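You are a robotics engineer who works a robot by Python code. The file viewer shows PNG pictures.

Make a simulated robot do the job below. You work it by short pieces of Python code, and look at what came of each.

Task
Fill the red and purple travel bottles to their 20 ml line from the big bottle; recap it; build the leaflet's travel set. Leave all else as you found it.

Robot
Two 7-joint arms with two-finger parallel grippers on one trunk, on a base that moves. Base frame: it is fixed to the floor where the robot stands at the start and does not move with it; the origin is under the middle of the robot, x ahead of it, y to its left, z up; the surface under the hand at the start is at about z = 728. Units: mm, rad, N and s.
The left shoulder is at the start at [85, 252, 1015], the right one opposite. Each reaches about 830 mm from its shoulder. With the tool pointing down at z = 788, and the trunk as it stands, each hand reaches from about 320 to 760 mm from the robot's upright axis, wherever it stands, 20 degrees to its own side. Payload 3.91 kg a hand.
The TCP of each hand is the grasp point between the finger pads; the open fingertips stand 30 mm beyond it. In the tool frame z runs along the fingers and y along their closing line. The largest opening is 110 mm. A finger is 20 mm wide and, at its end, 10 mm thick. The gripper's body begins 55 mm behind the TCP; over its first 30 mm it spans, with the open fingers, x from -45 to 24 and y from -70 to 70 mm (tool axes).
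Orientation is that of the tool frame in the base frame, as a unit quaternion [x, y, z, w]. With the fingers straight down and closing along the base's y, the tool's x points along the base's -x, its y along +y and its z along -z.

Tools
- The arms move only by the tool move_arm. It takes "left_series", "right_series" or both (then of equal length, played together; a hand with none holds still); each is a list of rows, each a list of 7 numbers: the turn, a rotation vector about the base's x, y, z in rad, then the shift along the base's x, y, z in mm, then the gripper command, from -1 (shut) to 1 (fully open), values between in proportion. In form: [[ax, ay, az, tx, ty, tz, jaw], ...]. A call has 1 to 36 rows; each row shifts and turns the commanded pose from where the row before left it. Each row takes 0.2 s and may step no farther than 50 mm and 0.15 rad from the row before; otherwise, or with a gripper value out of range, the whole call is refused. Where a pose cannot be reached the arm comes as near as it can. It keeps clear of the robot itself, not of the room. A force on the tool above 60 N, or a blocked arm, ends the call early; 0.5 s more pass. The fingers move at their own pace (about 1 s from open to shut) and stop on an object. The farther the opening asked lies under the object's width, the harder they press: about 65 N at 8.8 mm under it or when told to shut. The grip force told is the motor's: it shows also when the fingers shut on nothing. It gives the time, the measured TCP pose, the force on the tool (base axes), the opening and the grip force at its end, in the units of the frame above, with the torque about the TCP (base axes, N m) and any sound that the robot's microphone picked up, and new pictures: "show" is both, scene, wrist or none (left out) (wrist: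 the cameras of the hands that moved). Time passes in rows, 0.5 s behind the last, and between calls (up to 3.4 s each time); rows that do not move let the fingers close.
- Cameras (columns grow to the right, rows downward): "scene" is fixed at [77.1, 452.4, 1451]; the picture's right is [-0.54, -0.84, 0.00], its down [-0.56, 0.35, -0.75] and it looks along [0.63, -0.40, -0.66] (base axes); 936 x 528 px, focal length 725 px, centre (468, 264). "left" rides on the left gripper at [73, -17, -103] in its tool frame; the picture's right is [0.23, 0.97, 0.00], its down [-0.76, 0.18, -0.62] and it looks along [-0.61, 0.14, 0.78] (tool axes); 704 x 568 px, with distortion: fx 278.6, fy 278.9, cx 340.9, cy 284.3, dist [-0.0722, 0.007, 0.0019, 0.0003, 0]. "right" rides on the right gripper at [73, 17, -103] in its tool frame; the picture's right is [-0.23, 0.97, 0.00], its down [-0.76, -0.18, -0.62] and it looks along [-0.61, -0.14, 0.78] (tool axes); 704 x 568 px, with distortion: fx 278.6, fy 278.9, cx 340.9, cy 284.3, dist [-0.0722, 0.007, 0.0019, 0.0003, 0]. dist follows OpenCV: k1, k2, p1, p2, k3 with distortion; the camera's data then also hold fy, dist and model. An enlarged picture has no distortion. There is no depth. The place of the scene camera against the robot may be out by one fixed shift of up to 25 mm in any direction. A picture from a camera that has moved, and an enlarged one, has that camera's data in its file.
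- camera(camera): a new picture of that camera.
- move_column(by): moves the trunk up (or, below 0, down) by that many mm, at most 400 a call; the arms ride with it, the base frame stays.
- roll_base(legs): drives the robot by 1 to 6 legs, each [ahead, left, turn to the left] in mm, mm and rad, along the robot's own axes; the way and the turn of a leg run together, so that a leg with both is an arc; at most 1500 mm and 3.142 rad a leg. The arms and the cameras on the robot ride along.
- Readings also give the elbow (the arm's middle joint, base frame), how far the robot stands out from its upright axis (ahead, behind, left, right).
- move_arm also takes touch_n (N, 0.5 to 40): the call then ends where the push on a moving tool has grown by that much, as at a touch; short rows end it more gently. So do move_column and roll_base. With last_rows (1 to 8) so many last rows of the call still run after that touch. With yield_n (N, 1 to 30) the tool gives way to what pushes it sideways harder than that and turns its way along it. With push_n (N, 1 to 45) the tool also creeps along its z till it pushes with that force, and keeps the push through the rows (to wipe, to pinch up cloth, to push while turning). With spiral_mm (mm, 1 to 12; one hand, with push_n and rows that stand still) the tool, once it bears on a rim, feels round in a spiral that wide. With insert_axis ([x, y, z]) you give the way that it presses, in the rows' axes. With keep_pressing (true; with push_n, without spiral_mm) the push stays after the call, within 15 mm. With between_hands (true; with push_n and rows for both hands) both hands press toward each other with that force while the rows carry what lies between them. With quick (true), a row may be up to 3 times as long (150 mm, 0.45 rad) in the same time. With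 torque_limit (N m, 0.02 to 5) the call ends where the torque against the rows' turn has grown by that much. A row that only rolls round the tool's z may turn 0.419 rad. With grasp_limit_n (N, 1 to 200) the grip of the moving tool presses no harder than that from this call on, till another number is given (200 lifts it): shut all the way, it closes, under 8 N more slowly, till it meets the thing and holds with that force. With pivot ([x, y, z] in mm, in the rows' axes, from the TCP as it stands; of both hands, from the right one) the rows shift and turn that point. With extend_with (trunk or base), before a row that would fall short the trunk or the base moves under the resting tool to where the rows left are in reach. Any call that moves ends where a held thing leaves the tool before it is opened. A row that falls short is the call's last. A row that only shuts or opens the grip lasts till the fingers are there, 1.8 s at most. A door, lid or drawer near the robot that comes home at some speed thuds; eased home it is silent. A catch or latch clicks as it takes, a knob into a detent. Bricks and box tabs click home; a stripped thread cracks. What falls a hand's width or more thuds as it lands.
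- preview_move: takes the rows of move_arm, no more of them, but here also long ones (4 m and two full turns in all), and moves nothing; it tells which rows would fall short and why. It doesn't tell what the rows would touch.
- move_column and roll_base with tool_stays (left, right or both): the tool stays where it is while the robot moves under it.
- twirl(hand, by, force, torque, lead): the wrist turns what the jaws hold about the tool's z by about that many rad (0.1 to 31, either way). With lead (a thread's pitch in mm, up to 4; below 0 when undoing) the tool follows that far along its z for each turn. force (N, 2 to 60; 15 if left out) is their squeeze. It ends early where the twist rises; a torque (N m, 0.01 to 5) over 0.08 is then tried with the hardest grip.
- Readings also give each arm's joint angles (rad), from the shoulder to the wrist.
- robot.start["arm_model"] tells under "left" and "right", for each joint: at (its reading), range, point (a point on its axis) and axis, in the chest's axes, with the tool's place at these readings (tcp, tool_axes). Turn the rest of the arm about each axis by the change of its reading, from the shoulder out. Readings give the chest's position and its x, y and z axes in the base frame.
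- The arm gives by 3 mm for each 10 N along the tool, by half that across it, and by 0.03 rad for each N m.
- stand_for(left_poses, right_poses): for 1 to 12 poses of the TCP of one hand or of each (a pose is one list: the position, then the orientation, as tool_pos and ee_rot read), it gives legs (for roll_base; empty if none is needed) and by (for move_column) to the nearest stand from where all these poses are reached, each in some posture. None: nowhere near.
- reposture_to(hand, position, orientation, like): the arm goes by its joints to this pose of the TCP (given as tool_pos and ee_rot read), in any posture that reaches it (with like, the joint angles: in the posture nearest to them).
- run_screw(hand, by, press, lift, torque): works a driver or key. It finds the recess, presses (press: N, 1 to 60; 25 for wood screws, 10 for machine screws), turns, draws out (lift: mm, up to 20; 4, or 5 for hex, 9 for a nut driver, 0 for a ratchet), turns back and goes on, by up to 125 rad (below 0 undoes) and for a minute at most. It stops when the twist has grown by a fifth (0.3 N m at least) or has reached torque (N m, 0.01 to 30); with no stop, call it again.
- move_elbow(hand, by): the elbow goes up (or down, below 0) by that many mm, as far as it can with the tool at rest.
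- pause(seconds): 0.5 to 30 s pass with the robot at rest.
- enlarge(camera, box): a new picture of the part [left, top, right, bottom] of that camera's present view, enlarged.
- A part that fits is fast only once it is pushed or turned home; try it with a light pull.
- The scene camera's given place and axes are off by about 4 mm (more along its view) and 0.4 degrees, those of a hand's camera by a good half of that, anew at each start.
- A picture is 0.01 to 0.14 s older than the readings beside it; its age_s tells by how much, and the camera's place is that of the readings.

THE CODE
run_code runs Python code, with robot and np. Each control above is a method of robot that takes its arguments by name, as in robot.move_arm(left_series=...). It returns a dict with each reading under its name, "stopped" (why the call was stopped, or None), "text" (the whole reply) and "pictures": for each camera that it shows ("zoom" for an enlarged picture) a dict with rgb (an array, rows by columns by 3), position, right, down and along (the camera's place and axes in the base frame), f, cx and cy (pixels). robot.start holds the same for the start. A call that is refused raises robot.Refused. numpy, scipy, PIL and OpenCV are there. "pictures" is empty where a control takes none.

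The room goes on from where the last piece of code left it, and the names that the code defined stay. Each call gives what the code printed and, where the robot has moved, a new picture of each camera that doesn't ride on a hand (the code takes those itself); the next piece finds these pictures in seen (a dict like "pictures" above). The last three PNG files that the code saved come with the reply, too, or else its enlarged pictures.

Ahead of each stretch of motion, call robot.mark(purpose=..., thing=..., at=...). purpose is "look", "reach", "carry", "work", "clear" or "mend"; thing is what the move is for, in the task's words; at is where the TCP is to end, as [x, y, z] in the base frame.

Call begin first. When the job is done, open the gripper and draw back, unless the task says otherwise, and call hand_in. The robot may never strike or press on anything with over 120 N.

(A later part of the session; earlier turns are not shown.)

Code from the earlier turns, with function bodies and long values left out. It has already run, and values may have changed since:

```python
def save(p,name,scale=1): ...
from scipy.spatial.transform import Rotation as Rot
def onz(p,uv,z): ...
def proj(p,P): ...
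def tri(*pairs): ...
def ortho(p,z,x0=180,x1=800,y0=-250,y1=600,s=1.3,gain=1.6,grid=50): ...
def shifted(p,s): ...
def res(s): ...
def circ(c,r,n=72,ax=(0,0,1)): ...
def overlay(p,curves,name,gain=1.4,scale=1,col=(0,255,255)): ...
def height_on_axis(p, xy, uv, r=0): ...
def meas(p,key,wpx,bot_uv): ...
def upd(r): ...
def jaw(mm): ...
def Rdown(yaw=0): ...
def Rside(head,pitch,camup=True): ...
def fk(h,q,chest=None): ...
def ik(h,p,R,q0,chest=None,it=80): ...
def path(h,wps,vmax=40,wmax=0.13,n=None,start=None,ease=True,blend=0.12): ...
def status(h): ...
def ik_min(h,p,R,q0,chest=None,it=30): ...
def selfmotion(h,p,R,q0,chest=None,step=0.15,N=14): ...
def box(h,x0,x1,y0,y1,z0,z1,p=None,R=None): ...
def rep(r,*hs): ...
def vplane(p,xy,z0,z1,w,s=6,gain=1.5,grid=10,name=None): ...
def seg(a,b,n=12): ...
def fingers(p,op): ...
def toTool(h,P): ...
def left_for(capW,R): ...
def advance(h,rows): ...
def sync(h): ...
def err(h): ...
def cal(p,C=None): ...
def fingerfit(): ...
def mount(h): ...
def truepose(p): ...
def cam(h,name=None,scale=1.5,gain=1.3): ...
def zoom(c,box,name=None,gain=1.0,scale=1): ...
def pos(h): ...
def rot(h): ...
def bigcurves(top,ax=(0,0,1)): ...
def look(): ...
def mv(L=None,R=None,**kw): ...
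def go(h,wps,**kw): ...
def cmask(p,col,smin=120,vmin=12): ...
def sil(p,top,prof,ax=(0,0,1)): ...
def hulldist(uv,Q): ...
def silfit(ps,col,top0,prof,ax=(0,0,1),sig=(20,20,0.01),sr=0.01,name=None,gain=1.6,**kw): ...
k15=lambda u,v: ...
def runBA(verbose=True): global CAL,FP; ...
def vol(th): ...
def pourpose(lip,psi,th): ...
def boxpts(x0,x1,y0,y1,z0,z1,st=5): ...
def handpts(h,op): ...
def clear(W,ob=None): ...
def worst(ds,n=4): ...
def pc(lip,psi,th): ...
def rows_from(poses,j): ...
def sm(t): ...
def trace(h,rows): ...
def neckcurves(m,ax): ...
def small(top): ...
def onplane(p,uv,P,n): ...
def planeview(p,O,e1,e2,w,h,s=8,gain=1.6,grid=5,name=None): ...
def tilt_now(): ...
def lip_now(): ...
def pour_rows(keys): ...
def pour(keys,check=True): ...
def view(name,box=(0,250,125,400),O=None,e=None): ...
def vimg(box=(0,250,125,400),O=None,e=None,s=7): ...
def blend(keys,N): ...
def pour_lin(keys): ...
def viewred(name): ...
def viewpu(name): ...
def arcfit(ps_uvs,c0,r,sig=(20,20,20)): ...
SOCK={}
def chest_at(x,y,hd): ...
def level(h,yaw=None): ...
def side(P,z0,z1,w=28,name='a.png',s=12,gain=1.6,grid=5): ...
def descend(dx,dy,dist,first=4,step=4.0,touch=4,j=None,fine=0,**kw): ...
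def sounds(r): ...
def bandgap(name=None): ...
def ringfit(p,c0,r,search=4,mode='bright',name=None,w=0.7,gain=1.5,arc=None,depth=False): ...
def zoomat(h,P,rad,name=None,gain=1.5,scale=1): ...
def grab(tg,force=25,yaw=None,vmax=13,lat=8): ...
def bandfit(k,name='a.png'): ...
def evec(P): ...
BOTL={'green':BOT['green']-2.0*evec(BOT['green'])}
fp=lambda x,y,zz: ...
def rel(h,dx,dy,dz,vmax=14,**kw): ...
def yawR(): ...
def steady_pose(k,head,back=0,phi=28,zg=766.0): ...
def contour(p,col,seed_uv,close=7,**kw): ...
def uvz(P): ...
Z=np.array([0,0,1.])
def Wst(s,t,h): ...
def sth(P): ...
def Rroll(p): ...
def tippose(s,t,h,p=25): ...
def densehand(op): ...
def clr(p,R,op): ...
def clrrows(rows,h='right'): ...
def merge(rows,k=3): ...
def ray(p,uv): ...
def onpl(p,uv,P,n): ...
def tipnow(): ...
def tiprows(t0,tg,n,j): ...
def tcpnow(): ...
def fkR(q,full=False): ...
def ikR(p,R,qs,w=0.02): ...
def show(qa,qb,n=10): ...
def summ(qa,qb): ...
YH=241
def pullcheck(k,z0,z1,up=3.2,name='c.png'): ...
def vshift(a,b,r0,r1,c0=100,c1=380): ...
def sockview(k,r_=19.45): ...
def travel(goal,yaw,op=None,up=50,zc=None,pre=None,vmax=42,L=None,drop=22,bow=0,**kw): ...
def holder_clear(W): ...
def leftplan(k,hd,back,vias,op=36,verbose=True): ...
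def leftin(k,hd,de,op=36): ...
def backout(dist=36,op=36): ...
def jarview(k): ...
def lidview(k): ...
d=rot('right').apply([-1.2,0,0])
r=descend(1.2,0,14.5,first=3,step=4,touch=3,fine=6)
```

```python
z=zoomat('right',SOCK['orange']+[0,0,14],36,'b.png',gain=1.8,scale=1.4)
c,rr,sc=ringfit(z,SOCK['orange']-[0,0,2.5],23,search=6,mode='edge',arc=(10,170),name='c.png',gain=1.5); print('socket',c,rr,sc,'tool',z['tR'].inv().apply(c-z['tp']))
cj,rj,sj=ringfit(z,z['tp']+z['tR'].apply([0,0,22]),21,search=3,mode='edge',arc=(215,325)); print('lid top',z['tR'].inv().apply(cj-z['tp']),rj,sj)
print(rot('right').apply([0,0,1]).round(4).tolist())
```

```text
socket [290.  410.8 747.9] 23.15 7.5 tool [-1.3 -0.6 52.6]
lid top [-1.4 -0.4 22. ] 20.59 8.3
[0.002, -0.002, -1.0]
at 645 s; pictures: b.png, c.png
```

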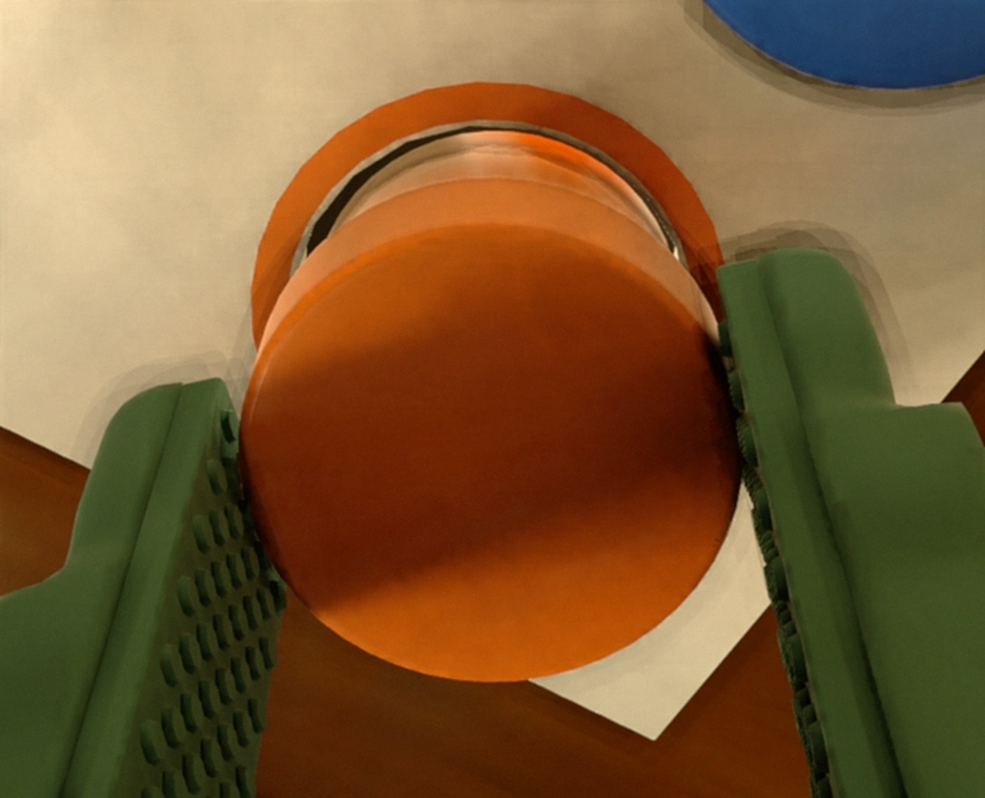

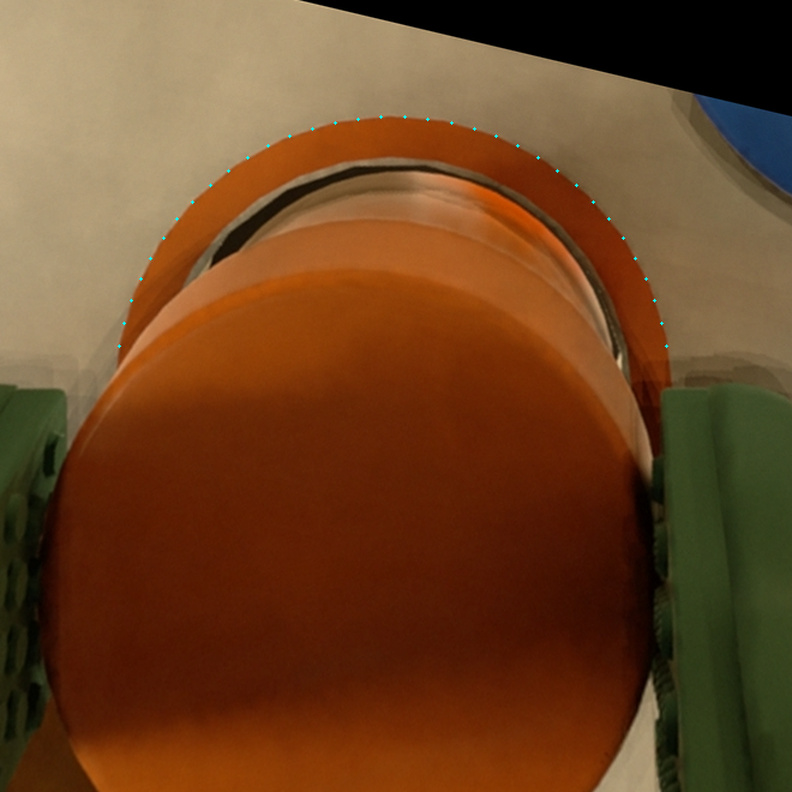

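```python
robot.mark(purpose="mend",thing="orange jar",at=[291,410,792])
e_=-rot('right').apply([1,0,0]); e_[2]=0; e_/=np.linalg.norm(e_)
w=np.cross(e_,-Z)*0.055
chk=Rot.from_rotvec(w).apply(-Z+0.055*e_); print(chk.round(3).tolist())
piv=rot('right').apply([0,0,26]); d=rot('right').apply([0,-0.25,0])
rows=[list(w/2)+[d[0]/2,d[1]/2,0,-1.]]*2+[[0,0,0,0,0,-2.5,-1.]]*2+[[0,0,0,0,0,-1.5,-1.]]*5
z0=pos('right')[2]
r=mv(R=[[float(x) for x in q] for q in rows],pivot=[float(x) for x in piv],touch_n=4); print(z0-pos('right')[2]); rep(r,'right')
zl,e,im=side(SOCK['orange']+[0,2,0],742,800,w=30,name='a.png',s=14,gain=1.6)
```

```text
[0.0, 0.0, -1.002]
9.262484883250067
t 646.9 stopped: stopped in row 9 (right hand): the force on the tool changed by as much as was asked; the commanded pose now lies on the row's line, as far along as the tool got
right p=[290.9 409.  791.2] F=[ 0.4 -0.1  0.6] T=[0.02, 0.01, 0.0] open=40.7 grip=37.1 q=[1.99, 0.45, -1.45, 1.96, -1.77, 1.64, 1.17] elbow [452.7 144.6 956.6]
  > right joints allow a turn about the tool's z of: [1.92, -4.189]
  > stopped in row 9 (right hand): the force on the tool changed by as much as was asked; the commanded pose now lies on the row's line, as far along as the tool got
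at 647 s; pictures: scene, a.png
```

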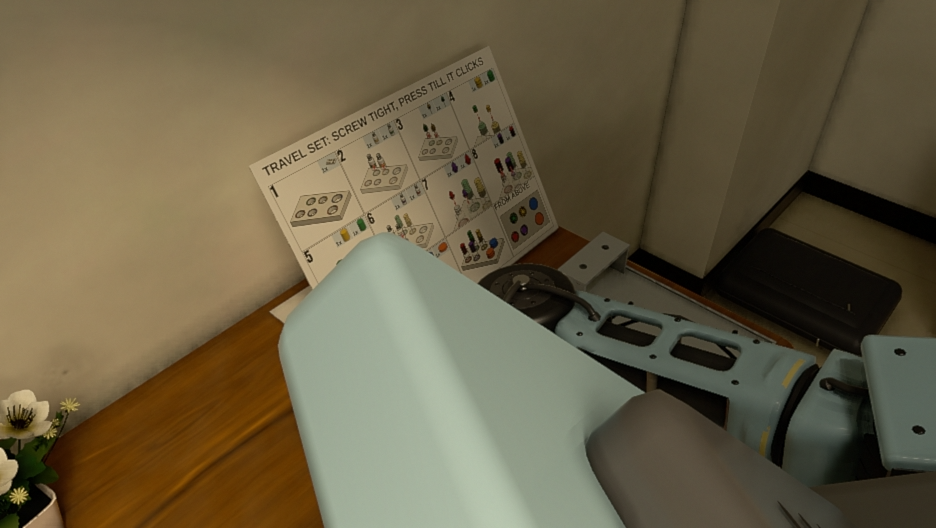

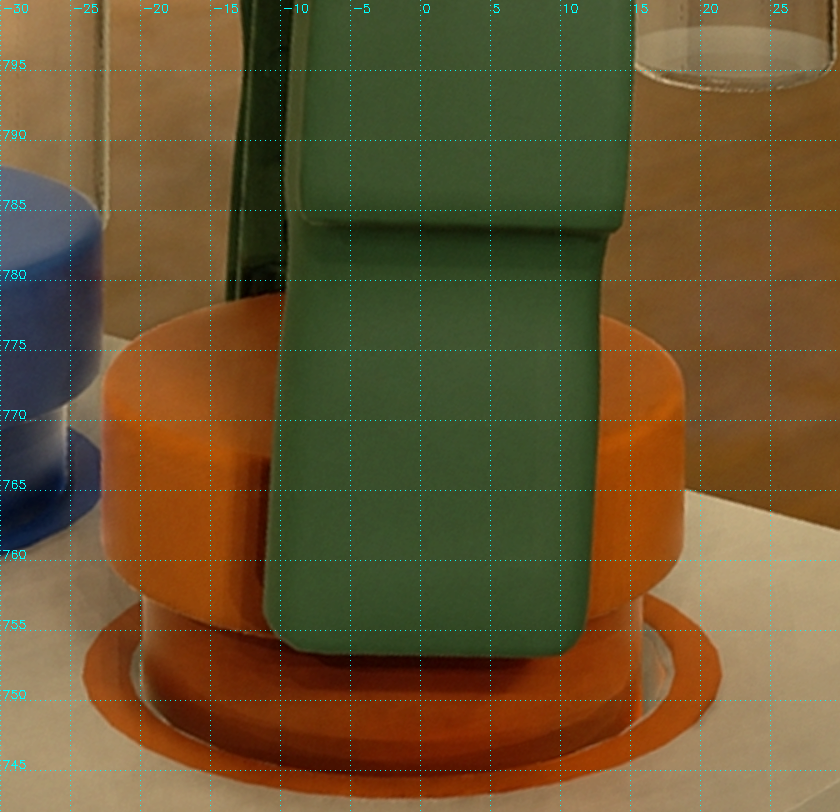

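```python
goal=np.array([320,385,935.])
robot.mark(purpose="clear",thing="travel set",at=[float(x) for x in goal])
p=pos('right'); pre=[[0]*6+[jaw(51)]]*2
rows=pre+path('right',[(p+[0,0,45],None,54),(p+[8,-6,95],Rdown(YH),80),(goal,Rdown(YH),110)],start=(p,rot('right'),jaw(51)),vmax=30)
L=go('left',[(pos('left')+[-22,45,40],None,110)],n=len(rows))
t=robot.preview_move(right_series=rows,left_series=L)['text']; print(t); assert 'every row' in t
r=mv(R=rows,L=L); rep(r,'right','left')
zr=zoomat('right',[300,480,770],125,'a.png',gain=1.5,scale=1.6)
zl=zoomat('left',[295,480,785],110,None); save(np.clip(zl['rgb'][::-1,::-1].astype(float)*1.5,0,255),'b.png',1.7)
Lp=cam('left'); save(np.clip(Lp['rgb'][::-1,::-1].astype(float)*1.4,0,255),'c.png',1.6)
```

```text
every row is in reach
t 649.1 stopped: None
right p=[320.4 385.2 935.9] F=[-0.2  0.4 -0.4] T=[0.02, -0.01, -0.01] open=110.0 grip=0.1 q=[2.32, 0.52, -1.38, 1.91, -1.37, 1.78, 1.1] elbow [ 462.9  122.4 1060.5]
left p=[143.7 580.4 921. ] F=[-0.8  0.2  0.5] T=[0.02, 0.0, -0.01] open=108.0 grip=0.0 q=[1.96, 1.25, -1.31, 2.27, 1.88, -0.64, -0.38] elbow [-307.4  705.9  991.9]
  > left joints allow a turn about the tool's z of: [2.618, -3.491]
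  > right joints allow a turn about the tool's z of: [1.92, -4.014]
at 649 s; pictures: scene, a.png, b.png, c.png
```

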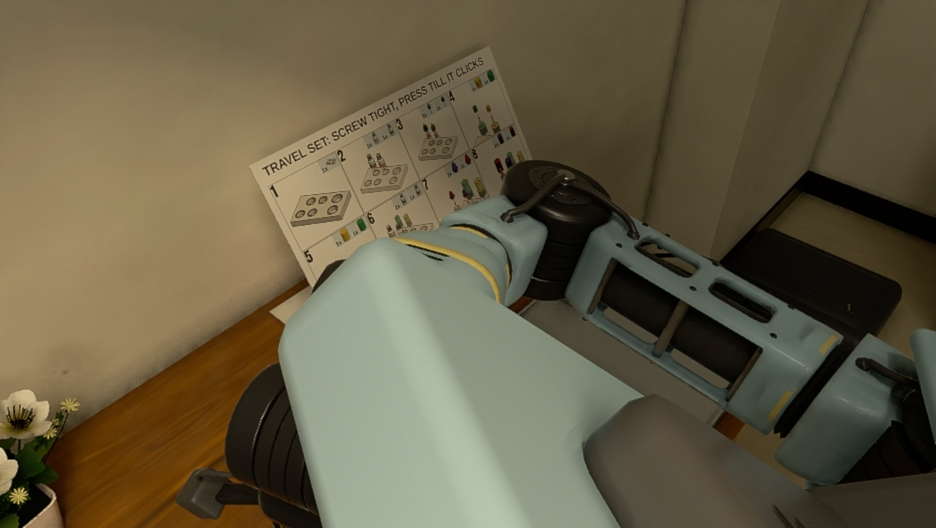

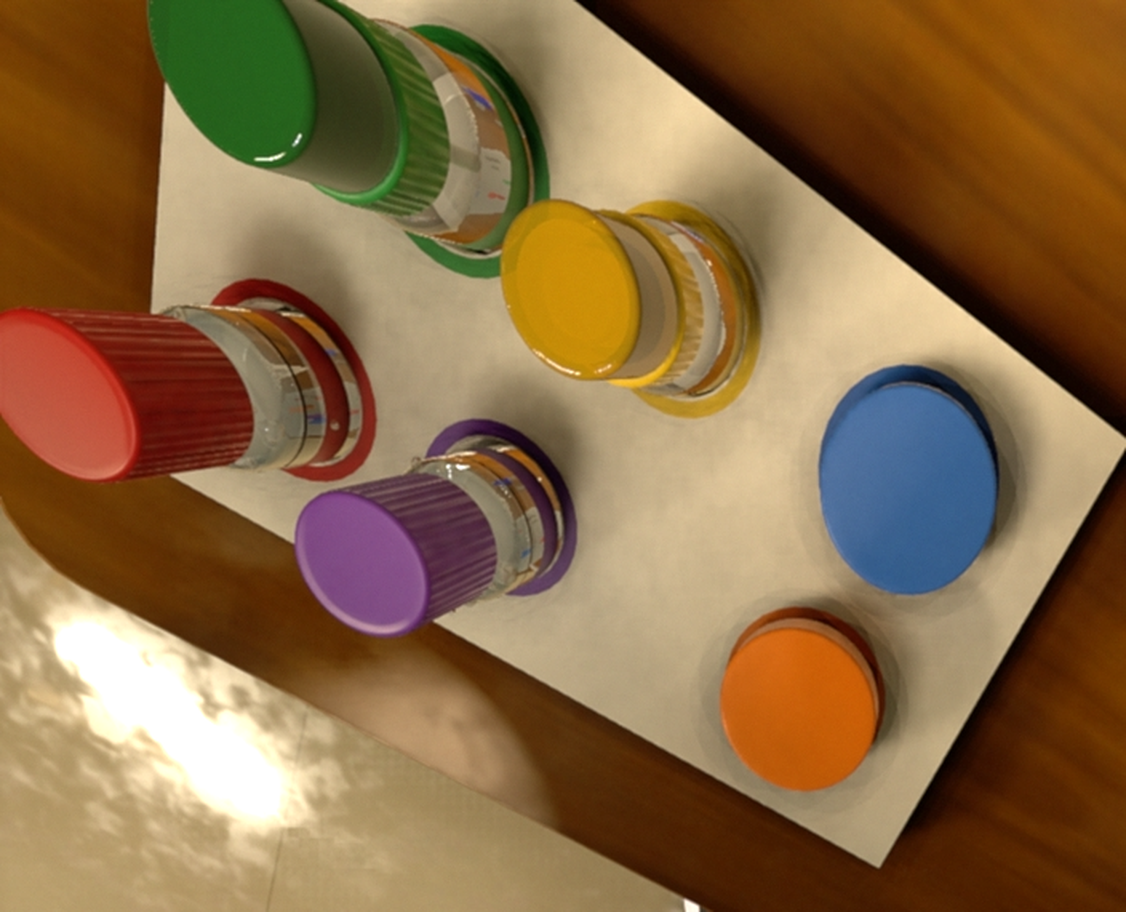

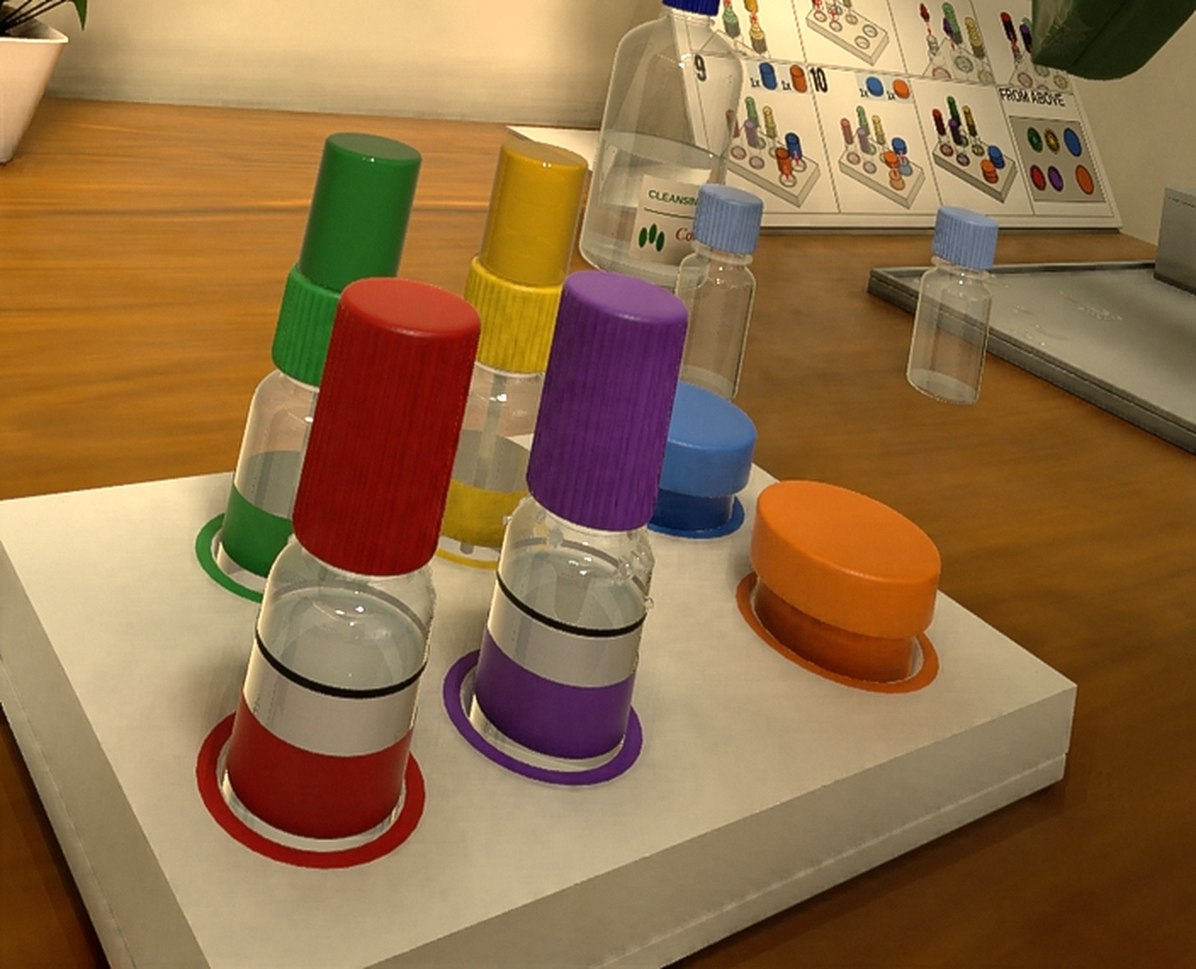

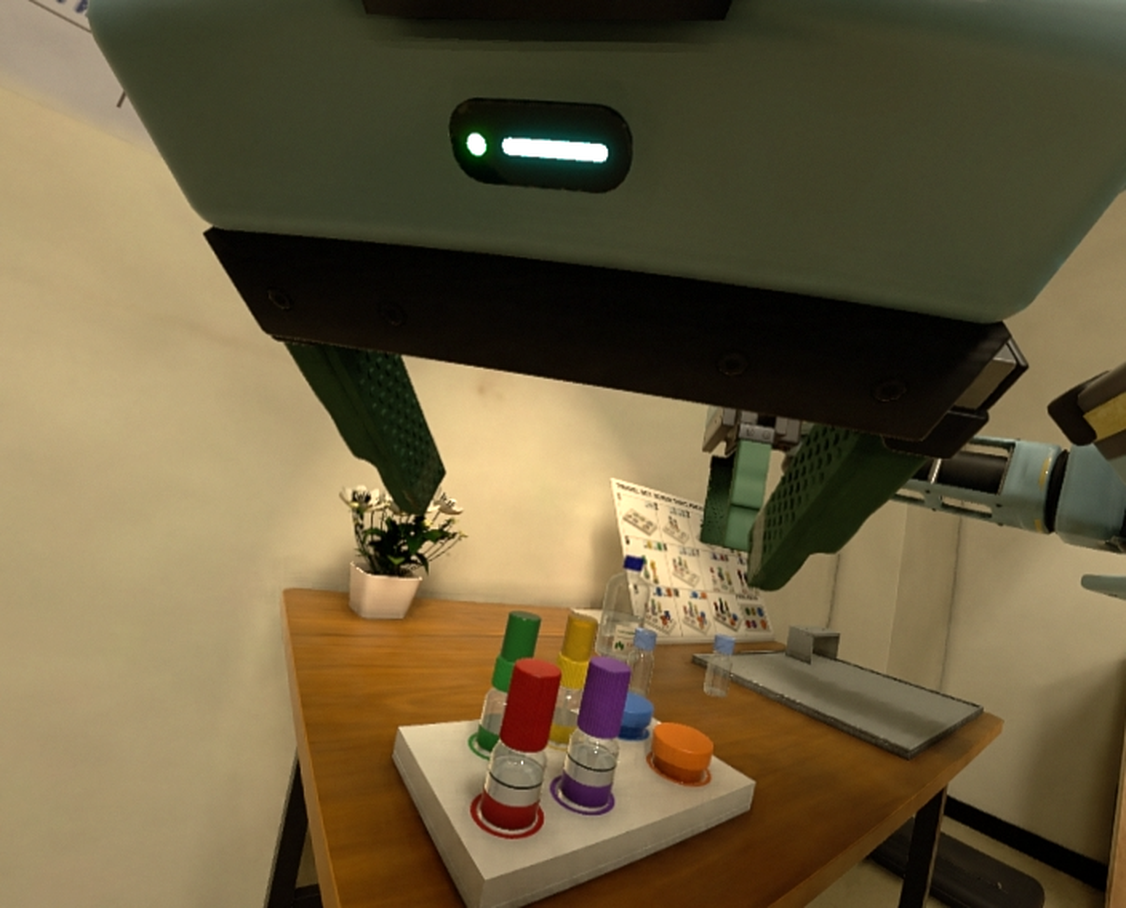

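```python
ims=[side(np.r_[BOTL[k][:2],790],735,845,w=22,name=None,s=8,gain=1.5)[2] for k in ('green','red','yellow','purple')]+[side(SOCK[k]+[0,2,0],735,845,w=27,name=None,s=8,gain=1.5)[2] for k in ('blue','orange')]
save(np.hstack(ims),'a.png',0.8)
zl=zoomat('left',[565,105,736],60,None); save(np.clip(zl['rgb'][::-1,::-1].astype(float)*1.7,0,255),'b.png',1.5)
side(np.array([597,312,800.]),725,880,w=50,name='c.png',s=5,gain=1.5);
```

```text
at 649 s; pictures: a.png, b.png, c.png
```

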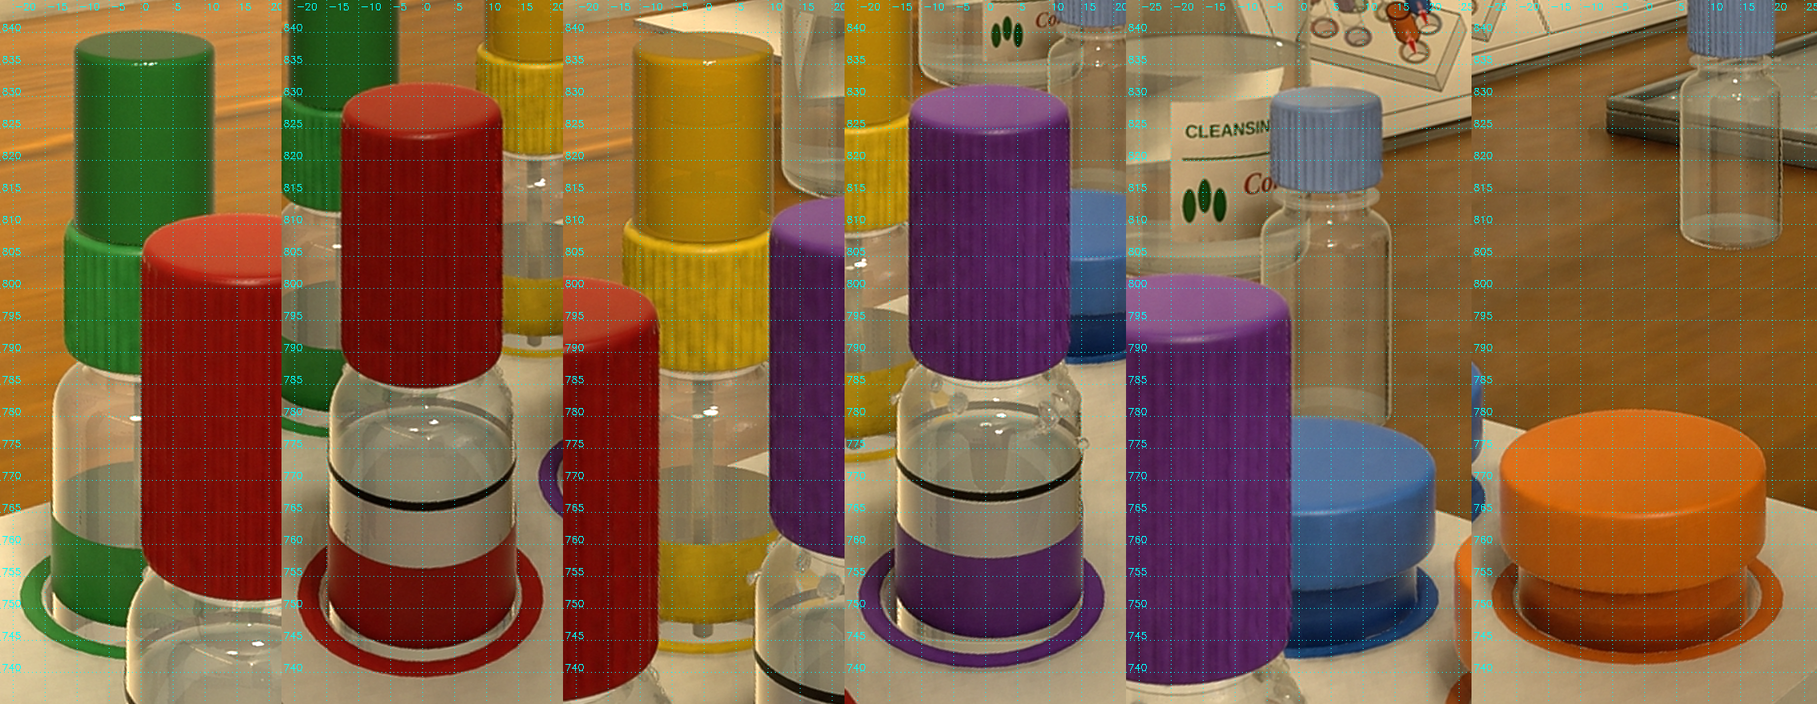

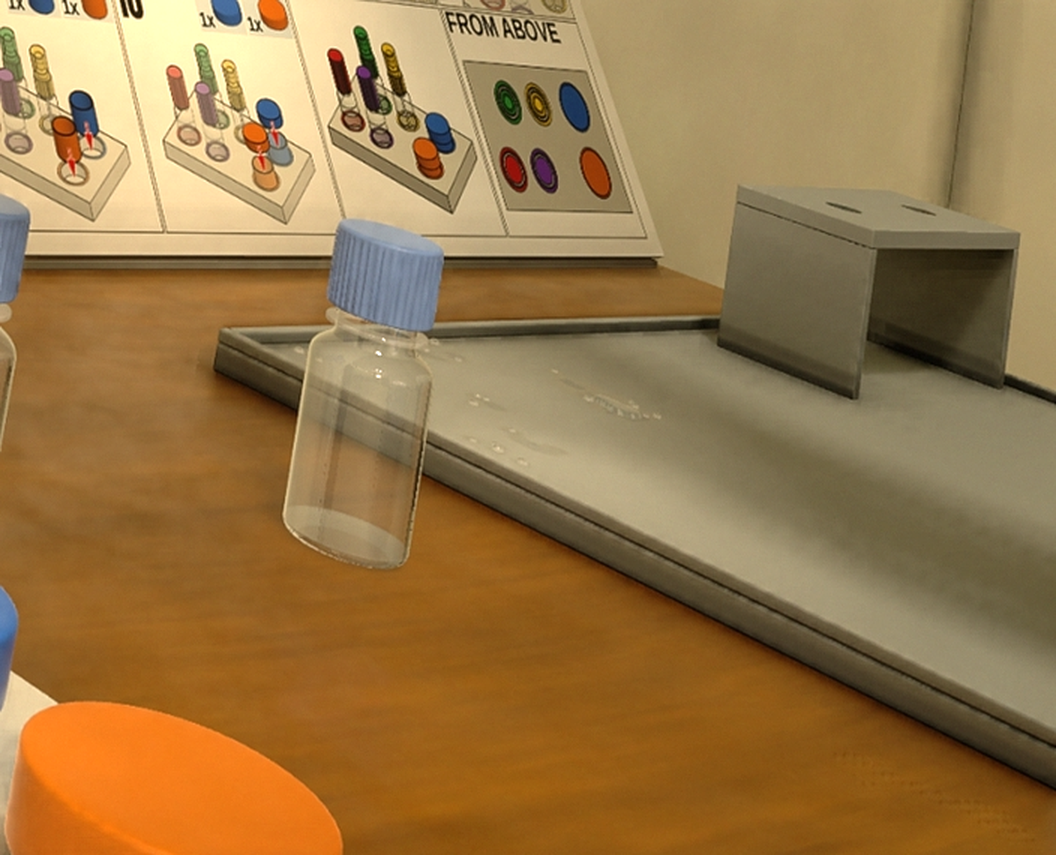

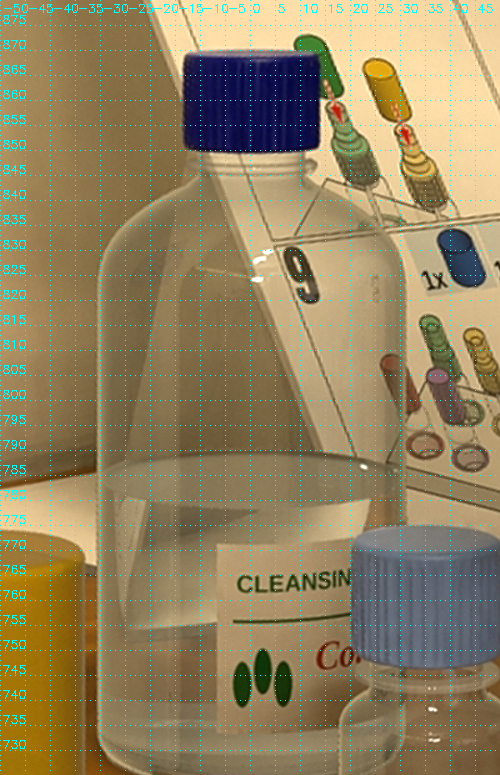

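Request:
hand_in()

```text
Handed in.
```

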